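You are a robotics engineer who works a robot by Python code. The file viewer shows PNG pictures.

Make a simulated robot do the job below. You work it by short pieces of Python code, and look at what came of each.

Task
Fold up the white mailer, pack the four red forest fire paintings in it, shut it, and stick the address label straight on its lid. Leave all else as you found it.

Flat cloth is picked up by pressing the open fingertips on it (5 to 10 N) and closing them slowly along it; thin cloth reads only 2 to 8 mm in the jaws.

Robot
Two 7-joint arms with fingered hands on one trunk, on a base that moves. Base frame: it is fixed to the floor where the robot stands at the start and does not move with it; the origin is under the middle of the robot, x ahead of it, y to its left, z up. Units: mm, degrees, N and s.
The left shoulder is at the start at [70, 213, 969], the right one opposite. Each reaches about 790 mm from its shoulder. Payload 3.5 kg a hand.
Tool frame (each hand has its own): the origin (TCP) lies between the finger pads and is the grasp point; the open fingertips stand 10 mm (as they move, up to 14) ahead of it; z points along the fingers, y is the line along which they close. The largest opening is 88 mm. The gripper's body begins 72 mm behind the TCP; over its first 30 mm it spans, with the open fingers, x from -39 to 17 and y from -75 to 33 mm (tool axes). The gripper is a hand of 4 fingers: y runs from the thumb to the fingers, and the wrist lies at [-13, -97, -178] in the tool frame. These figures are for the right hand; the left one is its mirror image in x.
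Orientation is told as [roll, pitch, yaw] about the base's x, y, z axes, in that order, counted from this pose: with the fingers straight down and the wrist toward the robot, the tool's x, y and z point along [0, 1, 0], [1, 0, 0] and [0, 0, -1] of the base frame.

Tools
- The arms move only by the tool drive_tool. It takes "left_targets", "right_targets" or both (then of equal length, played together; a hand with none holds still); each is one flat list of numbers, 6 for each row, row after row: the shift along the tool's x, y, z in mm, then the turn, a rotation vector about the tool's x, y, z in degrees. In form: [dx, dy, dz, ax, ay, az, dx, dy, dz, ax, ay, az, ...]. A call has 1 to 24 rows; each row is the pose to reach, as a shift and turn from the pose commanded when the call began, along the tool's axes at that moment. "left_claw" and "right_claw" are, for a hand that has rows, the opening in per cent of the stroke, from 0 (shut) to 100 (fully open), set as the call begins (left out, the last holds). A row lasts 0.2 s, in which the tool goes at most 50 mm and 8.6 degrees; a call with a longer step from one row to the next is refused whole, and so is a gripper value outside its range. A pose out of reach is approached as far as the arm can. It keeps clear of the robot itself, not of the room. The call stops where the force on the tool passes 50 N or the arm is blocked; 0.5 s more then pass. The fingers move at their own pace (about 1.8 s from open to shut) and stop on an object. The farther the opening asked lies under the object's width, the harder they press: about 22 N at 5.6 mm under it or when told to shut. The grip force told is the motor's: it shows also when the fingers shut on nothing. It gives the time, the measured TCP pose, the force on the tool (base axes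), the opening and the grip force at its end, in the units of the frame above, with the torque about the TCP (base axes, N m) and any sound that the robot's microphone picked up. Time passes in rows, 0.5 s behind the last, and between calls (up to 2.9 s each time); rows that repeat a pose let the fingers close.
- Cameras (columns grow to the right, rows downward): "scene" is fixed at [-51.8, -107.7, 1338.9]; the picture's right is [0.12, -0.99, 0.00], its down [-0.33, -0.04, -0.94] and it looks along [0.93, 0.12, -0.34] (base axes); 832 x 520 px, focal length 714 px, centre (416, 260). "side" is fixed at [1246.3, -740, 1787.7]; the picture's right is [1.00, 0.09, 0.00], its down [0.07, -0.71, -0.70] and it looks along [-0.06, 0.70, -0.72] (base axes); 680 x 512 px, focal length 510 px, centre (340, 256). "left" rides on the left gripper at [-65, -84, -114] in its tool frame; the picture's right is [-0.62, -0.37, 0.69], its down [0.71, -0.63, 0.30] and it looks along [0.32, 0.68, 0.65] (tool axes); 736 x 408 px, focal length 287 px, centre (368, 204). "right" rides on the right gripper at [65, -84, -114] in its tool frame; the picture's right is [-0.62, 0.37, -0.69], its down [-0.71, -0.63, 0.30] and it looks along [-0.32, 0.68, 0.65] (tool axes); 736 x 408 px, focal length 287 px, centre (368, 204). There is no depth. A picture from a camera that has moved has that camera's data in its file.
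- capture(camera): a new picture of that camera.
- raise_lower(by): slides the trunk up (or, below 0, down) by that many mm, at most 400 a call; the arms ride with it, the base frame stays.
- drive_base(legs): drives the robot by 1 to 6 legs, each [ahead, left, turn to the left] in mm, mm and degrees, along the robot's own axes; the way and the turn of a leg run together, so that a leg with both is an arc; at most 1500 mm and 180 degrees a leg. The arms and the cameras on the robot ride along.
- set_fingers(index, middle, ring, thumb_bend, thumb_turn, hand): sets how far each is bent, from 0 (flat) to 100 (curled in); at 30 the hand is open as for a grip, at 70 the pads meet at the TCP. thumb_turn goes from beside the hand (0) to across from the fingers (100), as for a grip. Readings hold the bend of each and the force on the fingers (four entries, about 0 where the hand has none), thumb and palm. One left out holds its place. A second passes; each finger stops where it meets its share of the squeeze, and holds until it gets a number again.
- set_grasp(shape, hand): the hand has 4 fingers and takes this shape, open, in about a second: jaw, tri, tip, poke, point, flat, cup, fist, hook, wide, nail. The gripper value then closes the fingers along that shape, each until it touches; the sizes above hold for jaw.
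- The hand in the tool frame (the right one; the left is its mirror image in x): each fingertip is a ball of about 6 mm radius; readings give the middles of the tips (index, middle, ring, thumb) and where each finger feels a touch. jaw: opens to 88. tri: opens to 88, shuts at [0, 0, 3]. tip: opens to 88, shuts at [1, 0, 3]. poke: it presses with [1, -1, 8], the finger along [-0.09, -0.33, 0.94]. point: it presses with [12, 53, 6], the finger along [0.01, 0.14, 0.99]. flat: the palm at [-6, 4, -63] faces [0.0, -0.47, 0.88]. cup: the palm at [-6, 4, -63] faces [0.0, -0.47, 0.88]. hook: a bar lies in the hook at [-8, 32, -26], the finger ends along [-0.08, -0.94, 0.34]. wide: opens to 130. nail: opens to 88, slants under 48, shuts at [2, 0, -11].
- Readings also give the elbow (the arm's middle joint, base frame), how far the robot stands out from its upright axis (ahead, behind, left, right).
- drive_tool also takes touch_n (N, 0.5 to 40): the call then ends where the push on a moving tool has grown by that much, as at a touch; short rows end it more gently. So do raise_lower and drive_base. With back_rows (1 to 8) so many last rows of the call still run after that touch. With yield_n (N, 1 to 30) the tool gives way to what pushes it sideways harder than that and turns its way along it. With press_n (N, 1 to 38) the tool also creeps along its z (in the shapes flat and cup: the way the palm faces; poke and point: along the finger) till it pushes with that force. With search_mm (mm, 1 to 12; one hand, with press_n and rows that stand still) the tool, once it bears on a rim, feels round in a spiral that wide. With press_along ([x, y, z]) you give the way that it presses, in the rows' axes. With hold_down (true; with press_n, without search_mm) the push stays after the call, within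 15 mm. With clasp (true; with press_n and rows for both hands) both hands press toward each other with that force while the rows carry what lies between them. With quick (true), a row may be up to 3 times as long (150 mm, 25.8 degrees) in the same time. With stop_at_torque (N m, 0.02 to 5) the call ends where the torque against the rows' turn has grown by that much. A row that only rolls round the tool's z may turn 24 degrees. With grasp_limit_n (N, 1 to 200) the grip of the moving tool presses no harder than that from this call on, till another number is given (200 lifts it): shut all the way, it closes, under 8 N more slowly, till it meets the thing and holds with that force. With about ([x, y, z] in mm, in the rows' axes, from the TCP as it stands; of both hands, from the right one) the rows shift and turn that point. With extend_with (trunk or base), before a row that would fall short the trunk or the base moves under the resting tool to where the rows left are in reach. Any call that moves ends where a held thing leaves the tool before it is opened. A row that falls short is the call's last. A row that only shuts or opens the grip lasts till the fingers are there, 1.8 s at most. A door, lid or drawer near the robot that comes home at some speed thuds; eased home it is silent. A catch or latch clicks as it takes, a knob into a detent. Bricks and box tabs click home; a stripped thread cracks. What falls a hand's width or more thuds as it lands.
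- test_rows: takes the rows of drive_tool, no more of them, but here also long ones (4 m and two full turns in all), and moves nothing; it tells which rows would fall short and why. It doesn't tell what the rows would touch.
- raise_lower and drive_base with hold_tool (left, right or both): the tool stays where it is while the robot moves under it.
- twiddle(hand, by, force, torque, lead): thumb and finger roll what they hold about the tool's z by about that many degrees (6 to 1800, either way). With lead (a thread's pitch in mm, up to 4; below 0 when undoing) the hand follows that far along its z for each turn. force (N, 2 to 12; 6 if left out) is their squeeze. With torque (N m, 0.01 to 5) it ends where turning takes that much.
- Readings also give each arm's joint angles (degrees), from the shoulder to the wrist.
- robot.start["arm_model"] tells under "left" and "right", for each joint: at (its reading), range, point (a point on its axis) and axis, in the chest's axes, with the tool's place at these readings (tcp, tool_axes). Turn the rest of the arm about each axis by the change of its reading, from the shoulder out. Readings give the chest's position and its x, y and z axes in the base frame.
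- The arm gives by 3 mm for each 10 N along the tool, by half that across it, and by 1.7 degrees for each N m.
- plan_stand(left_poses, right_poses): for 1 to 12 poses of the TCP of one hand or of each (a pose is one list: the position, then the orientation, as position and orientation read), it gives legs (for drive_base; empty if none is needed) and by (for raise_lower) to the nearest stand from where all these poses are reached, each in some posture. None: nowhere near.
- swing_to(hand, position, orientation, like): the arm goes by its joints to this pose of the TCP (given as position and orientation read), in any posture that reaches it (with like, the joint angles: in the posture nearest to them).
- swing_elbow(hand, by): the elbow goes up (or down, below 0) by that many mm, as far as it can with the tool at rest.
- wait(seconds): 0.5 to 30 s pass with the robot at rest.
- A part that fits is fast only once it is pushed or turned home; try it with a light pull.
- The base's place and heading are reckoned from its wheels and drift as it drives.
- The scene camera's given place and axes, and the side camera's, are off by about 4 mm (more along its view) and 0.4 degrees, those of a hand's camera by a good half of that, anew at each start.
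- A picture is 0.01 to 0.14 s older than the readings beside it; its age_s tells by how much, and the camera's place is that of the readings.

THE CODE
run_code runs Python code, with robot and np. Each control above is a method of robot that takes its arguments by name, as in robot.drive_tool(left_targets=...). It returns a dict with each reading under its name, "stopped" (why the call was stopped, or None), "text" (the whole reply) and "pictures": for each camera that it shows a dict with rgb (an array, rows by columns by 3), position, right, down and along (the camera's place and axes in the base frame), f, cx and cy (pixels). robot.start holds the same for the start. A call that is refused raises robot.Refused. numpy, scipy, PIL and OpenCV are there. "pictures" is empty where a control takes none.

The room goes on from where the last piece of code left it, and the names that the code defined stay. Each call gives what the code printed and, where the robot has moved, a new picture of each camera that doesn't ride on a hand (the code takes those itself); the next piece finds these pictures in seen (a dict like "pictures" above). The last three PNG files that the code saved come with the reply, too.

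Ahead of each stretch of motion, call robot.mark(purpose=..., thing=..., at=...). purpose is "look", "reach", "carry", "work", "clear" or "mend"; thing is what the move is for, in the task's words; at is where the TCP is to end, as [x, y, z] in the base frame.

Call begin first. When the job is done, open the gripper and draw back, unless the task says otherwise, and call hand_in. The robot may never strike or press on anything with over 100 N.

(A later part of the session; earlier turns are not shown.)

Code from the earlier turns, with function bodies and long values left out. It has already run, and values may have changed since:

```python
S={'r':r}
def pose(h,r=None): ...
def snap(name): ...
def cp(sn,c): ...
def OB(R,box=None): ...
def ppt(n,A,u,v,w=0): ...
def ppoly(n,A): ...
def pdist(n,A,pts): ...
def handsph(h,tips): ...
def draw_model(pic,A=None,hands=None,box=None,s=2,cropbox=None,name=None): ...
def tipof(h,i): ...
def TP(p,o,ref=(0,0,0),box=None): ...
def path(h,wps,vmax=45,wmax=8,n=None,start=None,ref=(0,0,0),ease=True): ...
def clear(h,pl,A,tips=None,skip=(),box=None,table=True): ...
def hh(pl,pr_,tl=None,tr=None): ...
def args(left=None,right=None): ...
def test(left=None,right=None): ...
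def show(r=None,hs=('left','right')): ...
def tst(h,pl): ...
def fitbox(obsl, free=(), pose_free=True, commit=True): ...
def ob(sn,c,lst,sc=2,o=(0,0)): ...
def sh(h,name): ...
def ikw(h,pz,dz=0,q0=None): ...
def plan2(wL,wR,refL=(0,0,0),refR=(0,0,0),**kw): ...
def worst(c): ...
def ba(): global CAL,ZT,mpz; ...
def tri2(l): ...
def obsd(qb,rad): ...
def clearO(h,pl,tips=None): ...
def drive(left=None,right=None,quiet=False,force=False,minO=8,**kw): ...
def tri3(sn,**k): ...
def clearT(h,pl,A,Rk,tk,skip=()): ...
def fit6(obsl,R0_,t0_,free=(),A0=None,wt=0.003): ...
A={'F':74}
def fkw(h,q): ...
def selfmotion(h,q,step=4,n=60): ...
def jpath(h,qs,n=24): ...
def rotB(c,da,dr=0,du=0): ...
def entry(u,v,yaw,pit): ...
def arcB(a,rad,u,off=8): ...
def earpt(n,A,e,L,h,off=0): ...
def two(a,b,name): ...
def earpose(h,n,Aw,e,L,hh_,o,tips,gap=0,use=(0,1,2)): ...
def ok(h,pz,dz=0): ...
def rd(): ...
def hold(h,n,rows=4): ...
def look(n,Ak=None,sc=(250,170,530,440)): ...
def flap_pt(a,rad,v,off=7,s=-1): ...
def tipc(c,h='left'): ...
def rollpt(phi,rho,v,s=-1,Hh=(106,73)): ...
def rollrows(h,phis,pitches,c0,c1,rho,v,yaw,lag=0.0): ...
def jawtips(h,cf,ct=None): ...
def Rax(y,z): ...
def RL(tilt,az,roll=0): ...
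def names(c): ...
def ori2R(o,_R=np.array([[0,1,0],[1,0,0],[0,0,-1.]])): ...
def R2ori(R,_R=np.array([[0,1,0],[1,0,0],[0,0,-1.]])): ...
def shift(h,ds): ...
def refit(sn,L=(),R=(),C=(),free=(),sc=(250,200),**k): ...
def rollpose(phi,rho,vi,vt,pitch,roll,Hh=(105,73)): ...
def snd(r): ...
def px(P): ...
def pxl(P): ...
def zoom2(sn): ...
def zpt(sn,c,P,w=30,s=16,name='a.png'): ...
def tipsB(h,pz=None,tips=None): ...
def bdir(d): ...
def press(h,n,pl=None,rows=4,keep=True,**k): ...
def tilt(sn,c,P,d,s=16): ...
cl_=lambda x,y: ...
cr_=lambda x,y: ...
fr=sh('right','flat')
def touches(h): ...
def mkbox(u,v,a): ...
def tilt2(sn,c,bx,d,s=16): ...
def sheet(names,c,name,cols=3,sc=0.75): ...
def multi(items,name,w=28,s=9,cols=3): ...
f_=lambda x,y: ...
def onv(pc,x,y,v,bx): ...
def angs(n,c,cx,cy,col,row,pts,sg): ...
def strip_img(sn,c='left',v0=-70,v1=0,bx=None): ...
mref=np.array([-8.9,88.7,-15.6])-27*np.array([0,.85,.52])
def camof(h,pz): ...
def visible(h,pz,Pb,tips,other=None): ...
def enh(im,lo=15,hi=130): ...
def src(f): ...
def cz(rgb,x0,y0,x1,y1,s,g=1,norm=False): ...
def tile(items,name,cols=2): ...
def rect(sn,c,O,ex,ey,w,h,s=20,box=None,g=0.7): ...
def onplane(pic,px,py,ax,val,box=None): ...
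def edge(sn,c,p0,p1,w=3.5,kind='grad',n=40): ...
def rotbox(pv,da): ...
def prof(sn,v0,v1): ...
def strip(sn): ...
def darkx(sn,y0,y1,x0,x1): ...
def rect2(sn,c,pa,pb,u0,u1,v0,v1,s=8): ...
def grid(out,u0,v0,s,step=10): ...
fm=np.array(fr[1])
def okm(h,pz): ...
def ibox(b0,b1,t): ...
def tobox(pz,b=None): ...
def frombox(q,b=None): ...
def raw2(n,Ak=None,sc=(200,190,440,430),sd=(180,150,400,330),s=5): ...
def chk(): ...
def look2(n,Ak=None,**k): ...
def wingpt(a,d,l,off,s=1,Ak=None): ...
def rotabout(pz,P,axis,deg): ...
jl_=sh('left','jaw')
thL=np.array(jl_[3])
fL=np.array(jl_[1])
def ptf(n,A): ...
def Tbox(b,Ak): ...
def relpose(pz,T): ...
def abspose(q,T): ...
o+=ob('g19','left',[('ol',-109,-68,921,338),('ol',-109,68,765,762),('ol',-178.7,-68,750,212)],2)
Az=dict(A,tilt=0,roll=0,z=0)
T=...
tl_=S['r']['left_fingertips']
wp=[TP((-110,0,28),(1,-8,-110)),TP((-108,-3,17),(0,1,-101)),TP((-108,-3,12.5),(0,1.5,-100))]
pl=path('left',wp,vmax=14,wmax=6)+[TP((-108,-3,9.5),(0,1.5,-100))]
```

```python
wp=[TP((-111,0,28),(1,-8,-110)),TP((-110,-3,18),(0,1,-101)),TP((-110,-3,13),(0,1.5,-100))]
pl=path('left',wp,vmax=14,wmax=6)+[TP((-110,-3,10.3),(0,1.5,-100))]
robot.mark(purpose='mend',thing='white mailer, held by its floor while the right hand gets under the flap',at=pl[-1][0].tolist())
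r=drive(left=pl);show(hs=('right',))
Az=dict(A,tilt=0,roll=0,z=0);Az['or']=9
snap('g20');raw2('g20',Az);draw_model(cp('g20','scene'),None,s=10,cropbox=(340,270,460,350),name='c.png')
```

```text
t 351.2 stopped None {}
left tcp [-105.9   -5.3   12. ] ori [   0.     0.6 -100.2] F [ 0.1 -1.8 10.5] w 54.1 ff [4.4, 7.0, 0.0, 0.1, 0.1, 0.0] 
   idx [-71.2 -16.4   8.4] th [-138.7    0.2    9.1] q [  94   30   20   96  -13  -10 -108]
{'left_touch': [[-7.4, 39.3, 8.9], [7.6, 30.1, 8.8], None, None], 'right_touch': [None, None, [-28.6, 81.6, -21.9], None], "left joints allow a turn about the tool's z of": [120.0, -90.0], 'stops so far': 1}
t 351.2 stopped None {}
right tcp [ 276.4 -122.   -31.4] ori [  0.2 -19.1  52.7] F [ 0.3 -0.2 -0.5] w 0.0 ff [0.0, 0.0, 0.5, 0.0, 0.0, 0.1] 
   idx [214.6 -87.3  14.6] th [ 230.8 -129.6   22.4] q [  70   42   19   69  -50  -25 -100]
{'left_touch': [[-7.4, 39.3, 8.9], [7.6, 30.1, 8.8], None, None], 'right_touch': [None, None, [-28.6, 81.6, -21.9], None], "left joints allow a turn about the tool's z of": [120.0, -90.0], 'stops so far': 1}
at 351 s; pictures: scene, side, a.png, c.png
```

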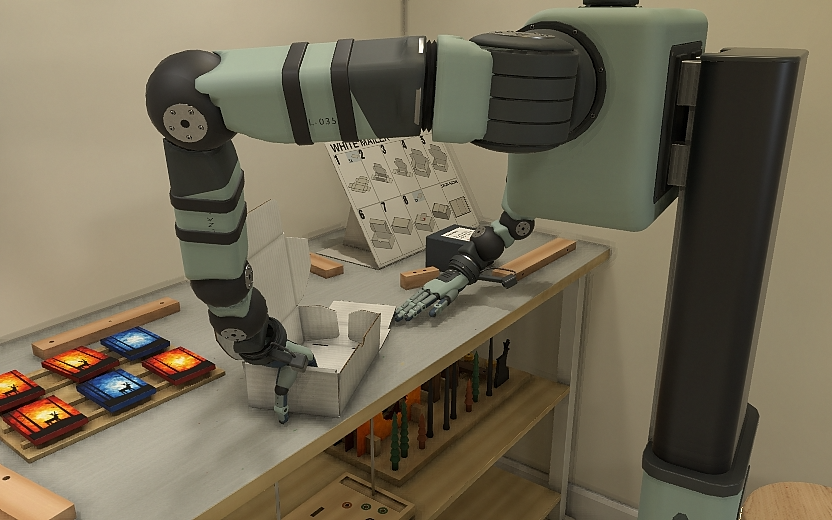

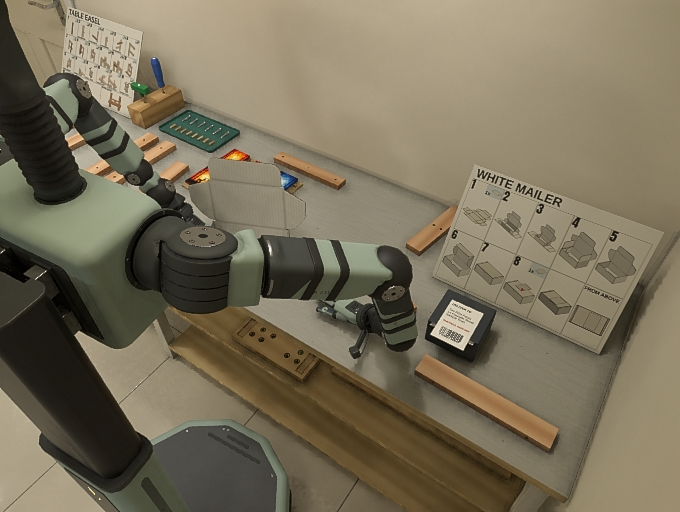

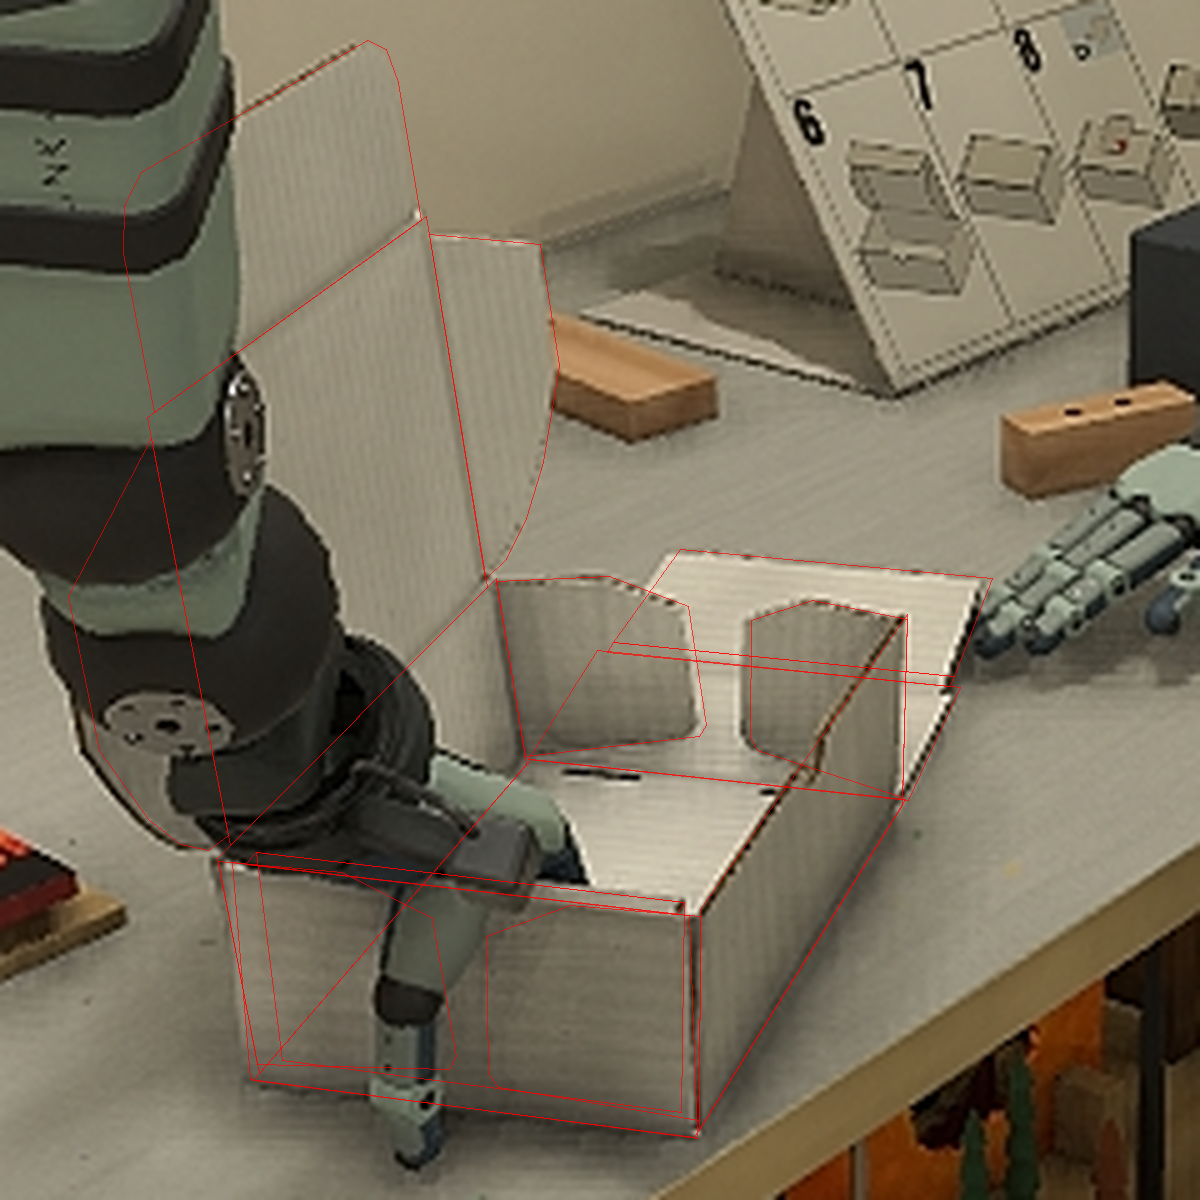

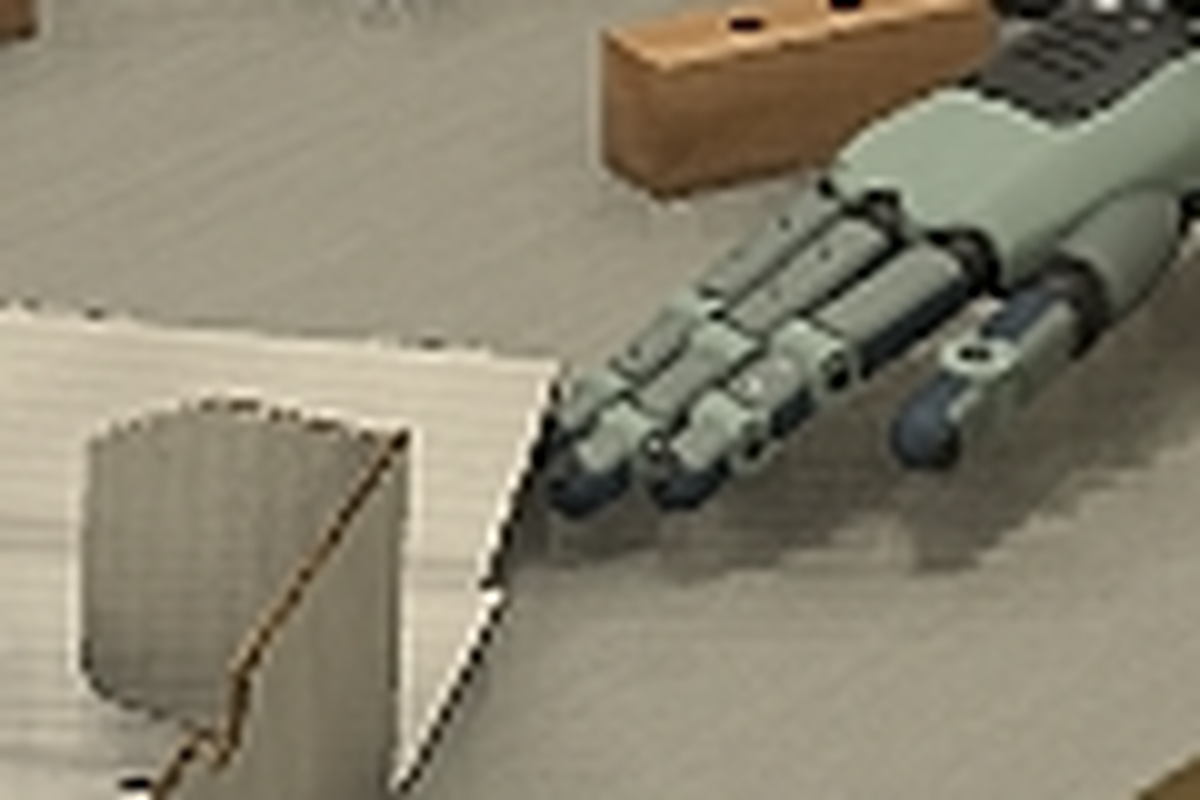

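```python
A.update(tilt=0,roll=0,z=0);A['or']=8
o=ob('g20','scene',[('ol',-109,68,250,1080),('ol',-109,-68,697,1137),('ir',252.3,-61,980,582),('ir',252.3,61,672,555),('lid',97,266,418,213),('F',-105,-137,694,915),('F',105,-137,905,616),('B',105,136,492,580),('eBr',168,74,698,727),('eBr',168,118,684,608),('eFr',168,-118,745,622),('or',109,-68,902,798)],5,(200,190))
fitbox(o,free=('F','B','lid','eFr','eBr','or'));print(tipsB('right'))
wp=[TP((217,-45,9.5),(0,-21,53),fm),TP((213,-20,11),(0,-23,55),fm),TP((209,-15,24),(0,-22,58),fm),TP(flap_pt(26,106,-14,8,1),(0,-20,62),fm)]
p1=path('right',wp,ref=fm,vmax=15);p2=path('right',[TP((211,-14,16),(0,-22,60),fm)],ref=fm,vmax=16,start=p1[-1])
print(len(p1),len(p2),[c for c in clear('right',p1+p2,dict(A,**{'or':60}),tips=fr)],min(clearO('right',p1+p2)),tst('right',p1+p2))
robot.mark(purpose='work',thing='right side flap of the white mailer, first crease',at=p2[-1][0].tolist())
r=drive(right=p1+p2);show(hs=('left',))
A['or']=12;look2('g21')
```

```text
box in BOX0 [-185.3   11.     0. ] 19.77 {'F': np.float64(86.9), 'B': np.float64(84.1), 'lid': np.float64(-1.0), 'eFr': np.float64(72.2), 'eBr': np.float64(72.7), 'or': np.float64(7.9)} res [-0.5  0.2 -0.1  0.1  0.8  0.1 -0.  -0.1  0.   1.   0.8 -0.8 -0.8 -0.2  0.1  0.   0.3 -0.  -0.2  0.1 -0.1 -0.2 -0.1  0.1]
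[[ 215.4  -90.    14.6]
 [ 221.4  -70.7    8.7]
 [ 238.6  -61.3    9.4]
 [ 231.3 -132.4   22.4]]
8 2 [(5, 'midT', 'table'), (4, 'midT', 'table'), (4, 'midT', 'table'), (4, 'midT', 'table'), (6, 'th', 'table'), (18, 'midT', 'table'), (28, 'midT', 'table'), (34, 'midT', 'table'), (22, 'midT', 'table'), (10, 'midT', 'table')] (19, 'ring0', 'block') every row is in reach
t 353.7 stopped None {}
right tcp [273.5 -60.4 -30. ] ori [ -0.4 -22.1  60.3] F [-0.4 -0.4 -0.6] w 80.7 ff [0.7, 0.1, 0.1, 0.1, 0.1, 0.0] 
   idx [211.5 -35.9  17. ] th [231.4 -75.6  25.1] q [ 58  34  36  41 -52 -44 -90]
{'left_touch': [None, [8.6, 32.1, 9.8], None, None], 'right_touch': [[10.4, 60.1, -50.0], None, None, None], "right joints allow a turn about the tool's z of": [210.0, -130.0], 'stops so far': 1}
t 353.7 stopped None {}
left tcp [-104.6   -1.7   13.4] ori [   0.3    0.5 -100.5] F [-2.   0.4 13.4] w 55.5 ff [0.0, 12.7, 0.0, 0.1, 0.0, 0.0] 
   idx [-70.7 -13.2   8.9] th [-137.4    4.    10.4] q [  94   30   20   96  -13  -10 -108]
{'left_touch': [None, [8.6, 32.1, 9.8], None, None], 'right_touch': [[10.4, 60.1, -50.0], None, None, None], "right joints allow a turn about the tool's z of": [210.0, -130.0], 'stops so far': 1}
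at 354 s; pictures: scene, side, a.png, c.png, b.png
```

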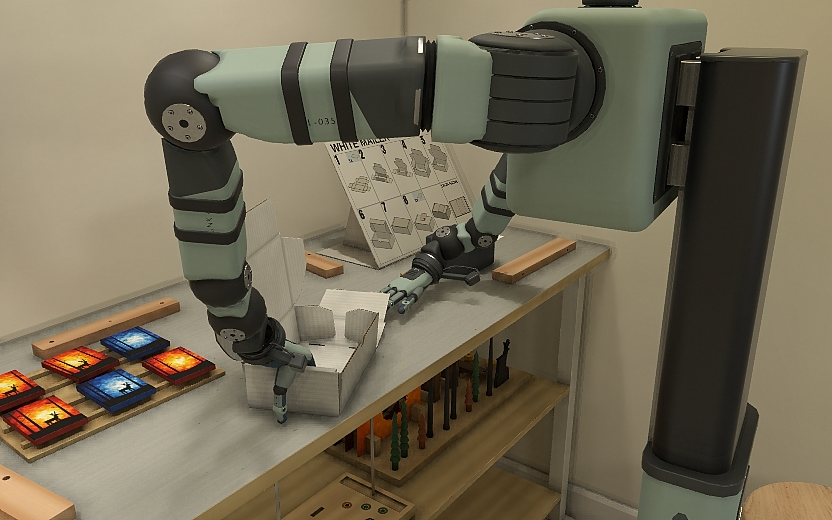

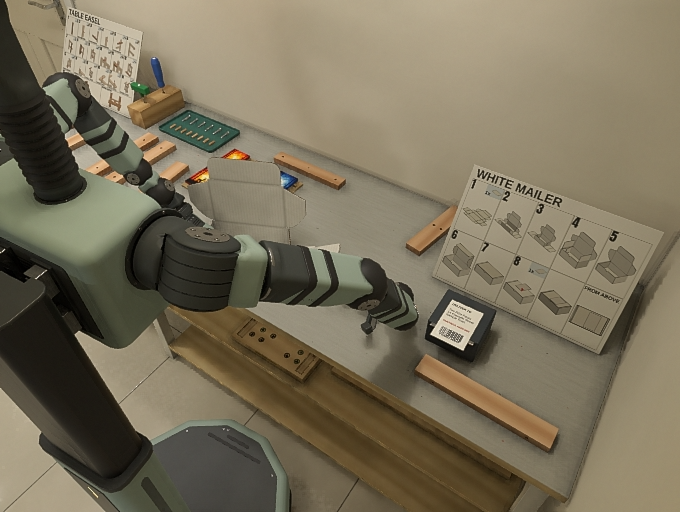

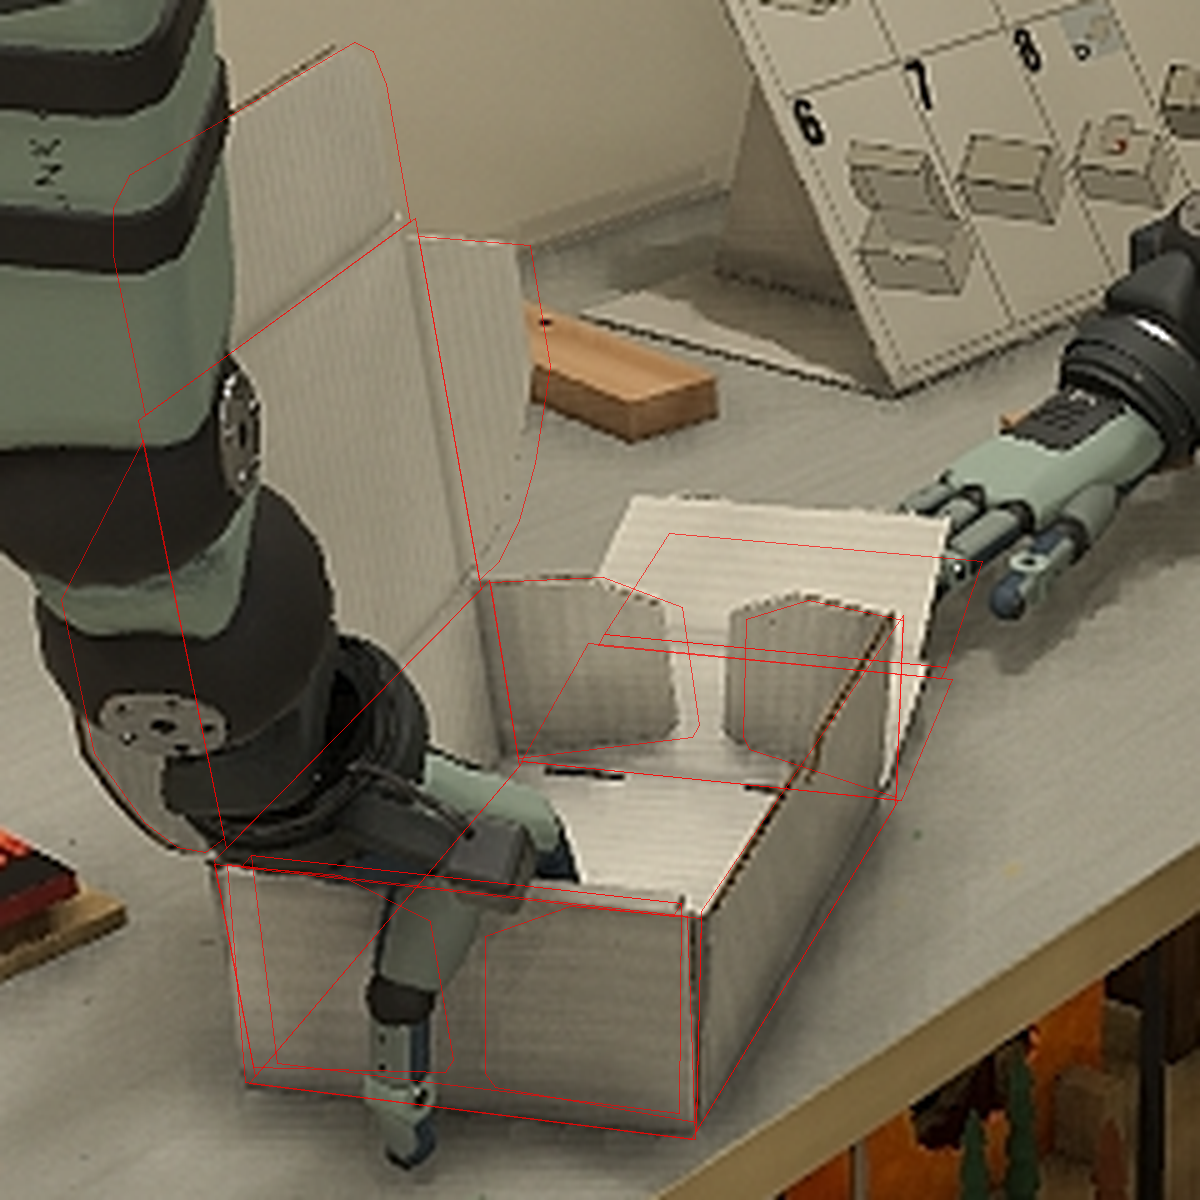

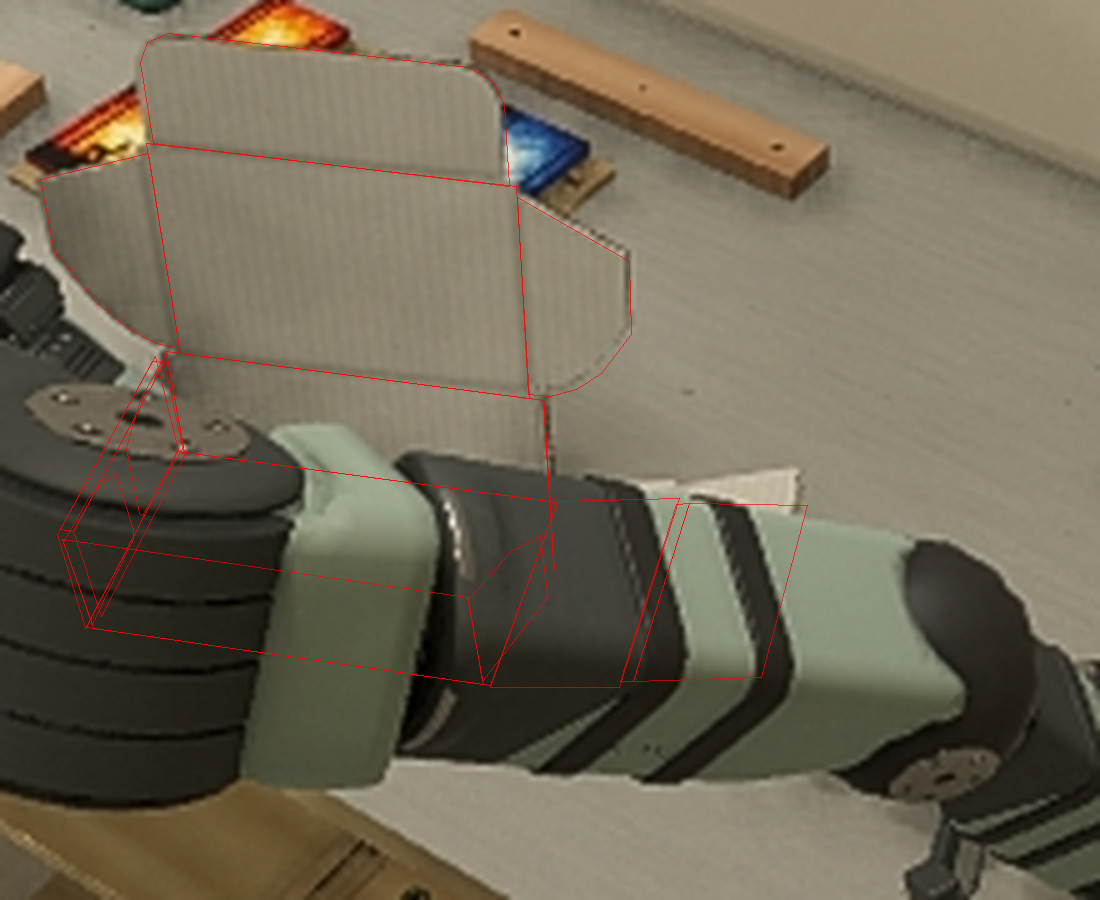

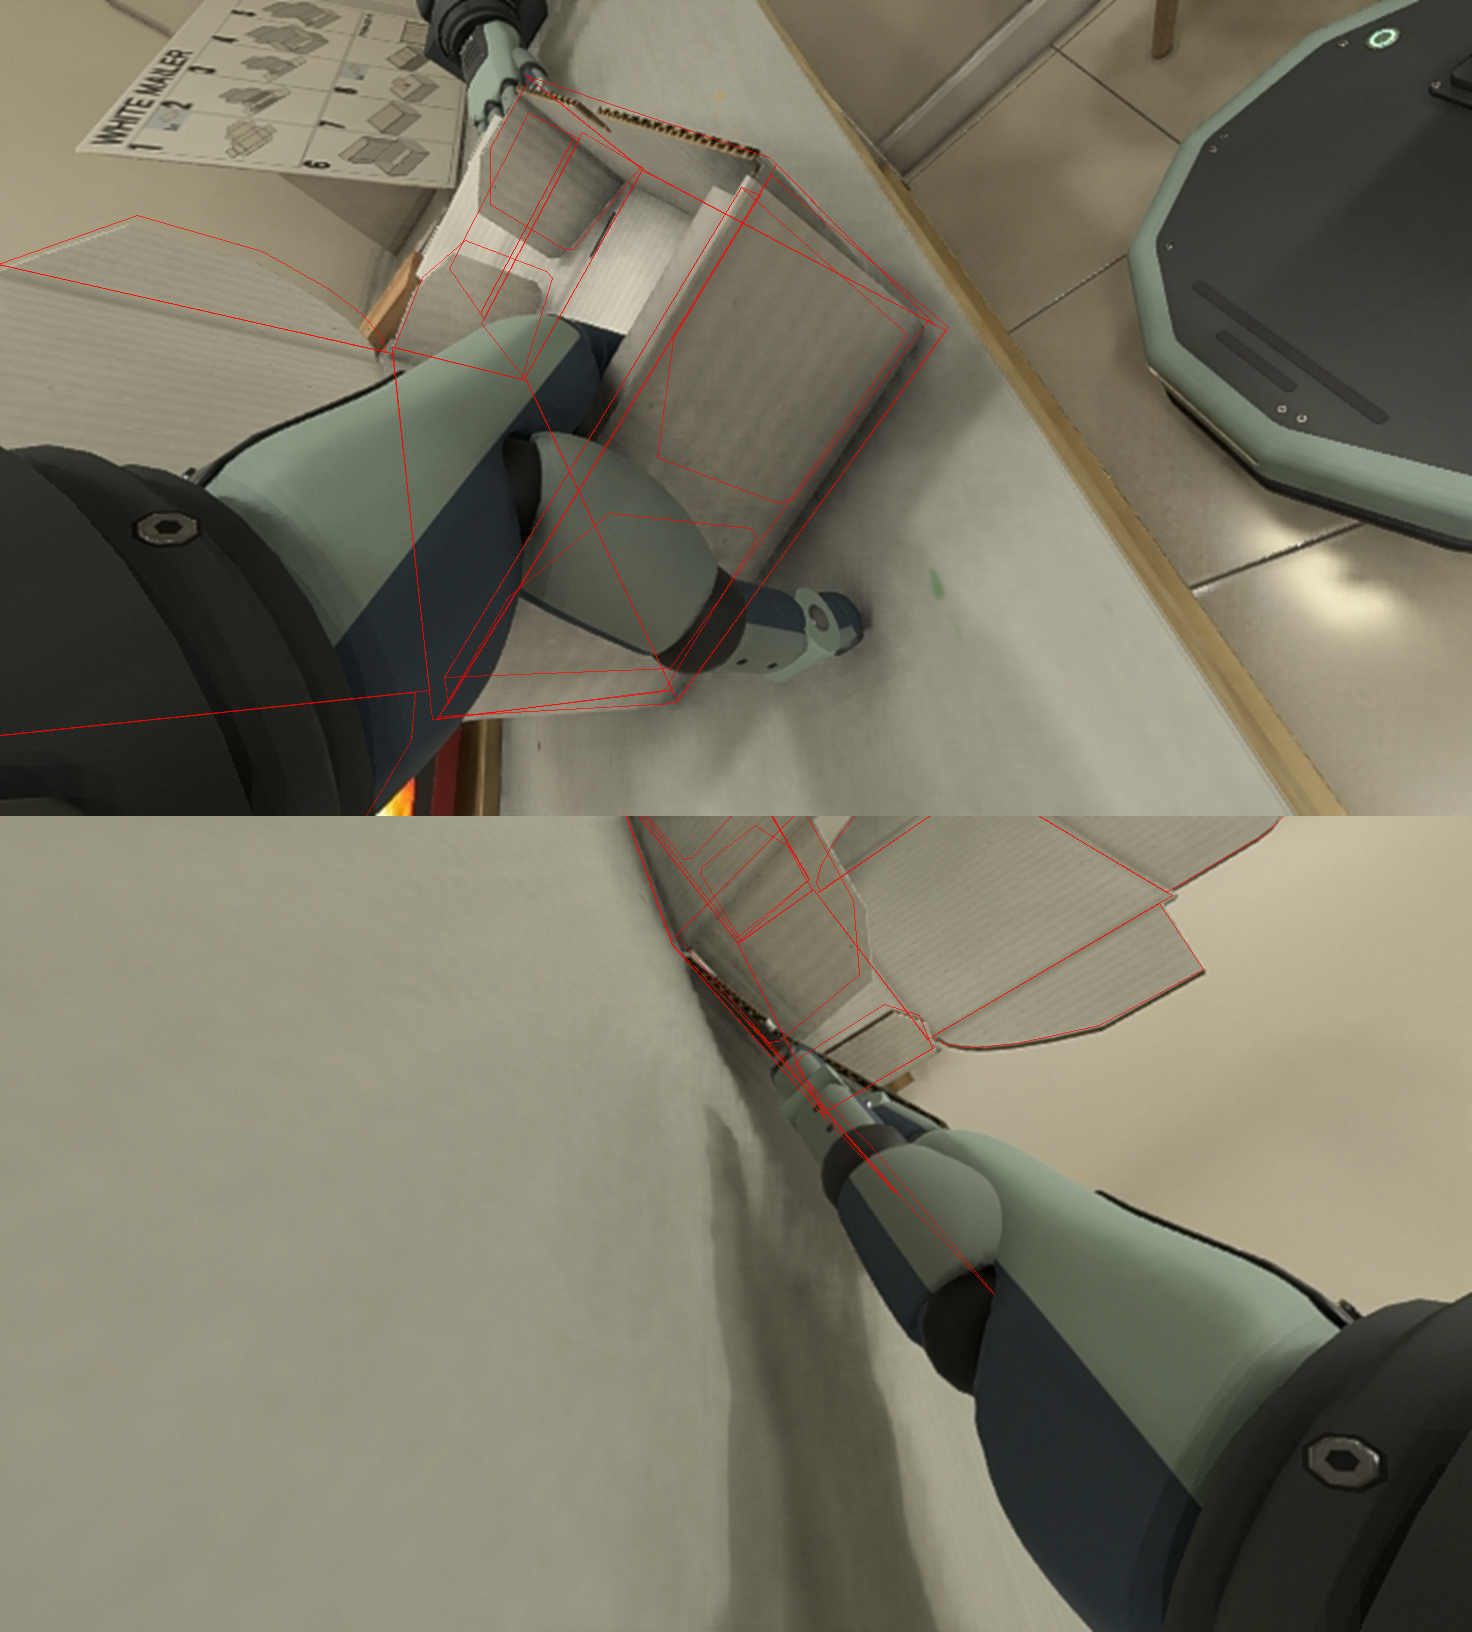

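```python
A['or']=19
o=ob('g21','scene',[('ol',-109,68,250,1080),('ol',-109,-68,700,1130),('ir',252.3,-61,950,522),('ir',252.3,61,634,498),('lid',97,266,398,214),('F',-105,-137,696,912),('F',105,-137,893,613),('B',105,136,475,578),('eBr',168,74,678,727),('eBr',168,118,665,605),('eFr',168,-118,728,618),('or',109,-68,884,795)],5,(200,190))
o+=ob('g21','side',[('ir',252.3,61,800,467)],5,(180,150))
fitbox(o,free=('F','B','lid','eFr','eBr','or'));print(tipsB('right'))
pr_=path('right',[TP((233,-22,10),(0,-22,58),fm)],ref=fm,n=3)
p0=tobox(pose('left'))[0];tl_=S['r']['left_fingertips']
wp=[TP(p0+[0,0,14],(0,0,-100)),TP(p0+[0,0,72],(0,-3,-97)),TP(p0+[45,-3,92],(0,-8,-94)),TP((92,-9,96),(0,-15,-90))]
pl=[pose('left')]*3+path('left',wp,vmax=40)
c=clear('left',pl,A,tips=tl_);print(len(pl),c);assert min(x[0] for x in c[4:])>5
robot.mark(purpose='reach',thing='right ears of the white mailer, to hold them in',at=pl[-1][0].tolist())
r=drive(left=pl,right=pr_)
A['or']=11;look2('g22')
```

```text
box in BOX0 [-185.8   14.5    0. ] 21.53 {'F': np.float64(86.4), 'B': np.float64(84.8), 'lid': np.float64(-1.8), 'eFr': np.float64(71.8), 'eBr': np.float64(71.9), 'or': np.float64(18.2)} res [-1.   0.7 -0.2  0.5  0.5 -0.2  0.3 -0.1  0.   1.   1.3 -1.1 -1.5 -0.6 -0.1  0.5  0.5 -0.4 -0.1  0.4 -0.2 -0.4  0.  -0.3  0.1  0.3]
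[[209.6 -45.8  17. ]
 [211.5 -25.4  14.2]
 [226.4 -13.4  20.4]
 [228.3 -86.1  25.1]]
12 [(1, 'midT', 'base'), (1, 'midT', 'base'), (1, 'midT', 'base'), (19, 'idx', 'il'), (22, 'thT', 'ol'), (21, 'thT', 'ol'), (21, 'thT', 'il'), (39, 'ring0', 'tuck'), (40, 'ring0', 'lid'), (42, 'ring0', 'lid'), (35, 'idxT', 'eFr'), (33, 'idxT', 'eFr')]
Traceback (most recent call last):
  File "code283", line 11, in <module>
    r=drive(left=pl,right=pr_)
  File "code33", line 23, in drive
    if c[0]<minO: raise RuntimeError('NOT MOVED: obstacle '+h+str(c))
                  ^^^^^^^^^^^^^^^^^^^^^^^^^^^^^^^^^^^^^^^^^^^^^^^^^^^
RuntimeError: NOT MOVED: obstacle right(1, 'ring0', 'block')
at 354 s; pictures: scene, side
```

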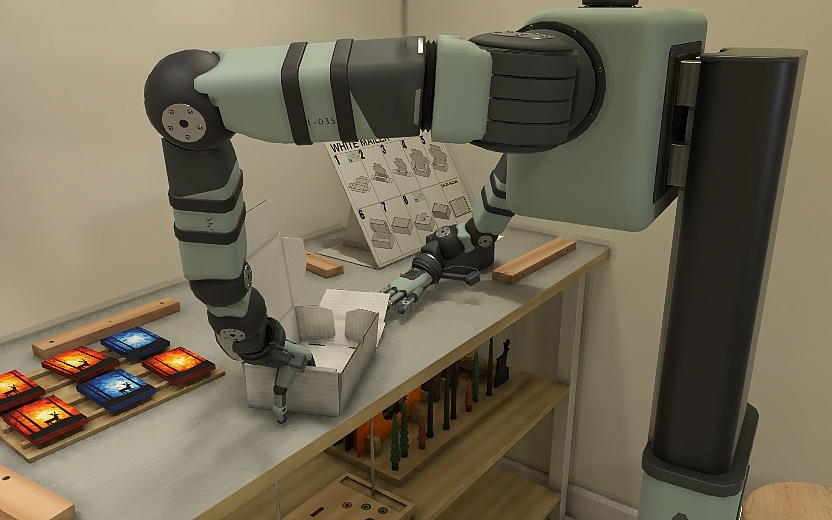

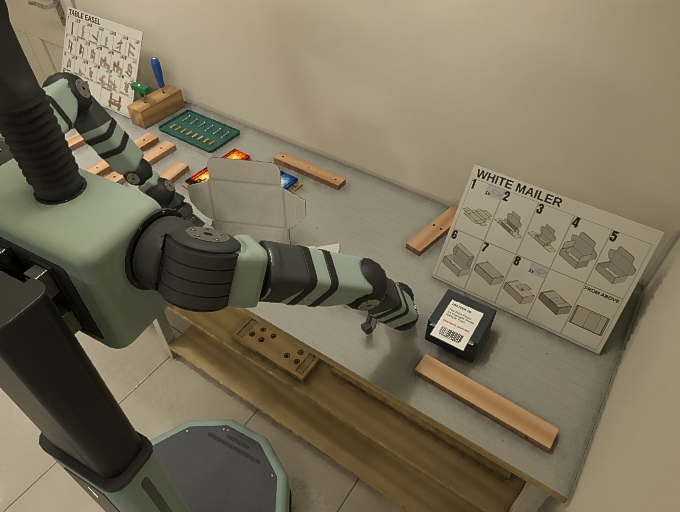

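```python
pr_=path('right',[TP((234,-26,10),(0,-19,46),fm)],ref=fm,n=3)
print(clearO('right',pr_),tipsB('right',pr_[-1]).round())
robot.mark(purpose='reach',thing='right ears of the white mailer, to hold them in',at=pl[-1][0].tolist())
r=drive(left=pl,right=pr_)
A['or']=11;look2('g22')
```

```text
[(26, 'ring0', 'block'), (31, 'ring0', 'block'), (33, 'ring0', 'disp')] [[229. -46.  10.]
 [235. -27.   6.]
 [252. -18.  13.]
 [238. -89.  20.]]
t 357.2 stopped None {}
left tcp [ 91.  -10.9  84.1] ori [ -0.2 -13.9 -90. ] F [0.8 0.3 0.4] w 52.8 ff [0.0, 0.1, 0.0, 0.1, 0.1, 0.0] 
   idx [123.5 -16.4  89.2] th [ 59.5 -11.4  73. ] q [ 93  18  38  95 -12   5 -88]
right tcp [285.2 -87.6 -33.6] ori [ -0.  -18.9  45.9] F [ 0.6 -0.5  0.3] w 0.0 ff [0.2, 0.1, 0.1, 0.0, 0.0, 0.0] 
   idx [228.7 -46.   13.2] th [238.7 -89.7  20. ] q [ 68  39  23  61 -49 -24 -92]
{"left joints allow a turn about the tool's z of": [130.0, -90.0], "right joints allow a turn about the tool's z of": [210.0, -140.0], 'stops so far': 1}
at 357 s; pictures: scene, side, a.png, c.png, b.png
```

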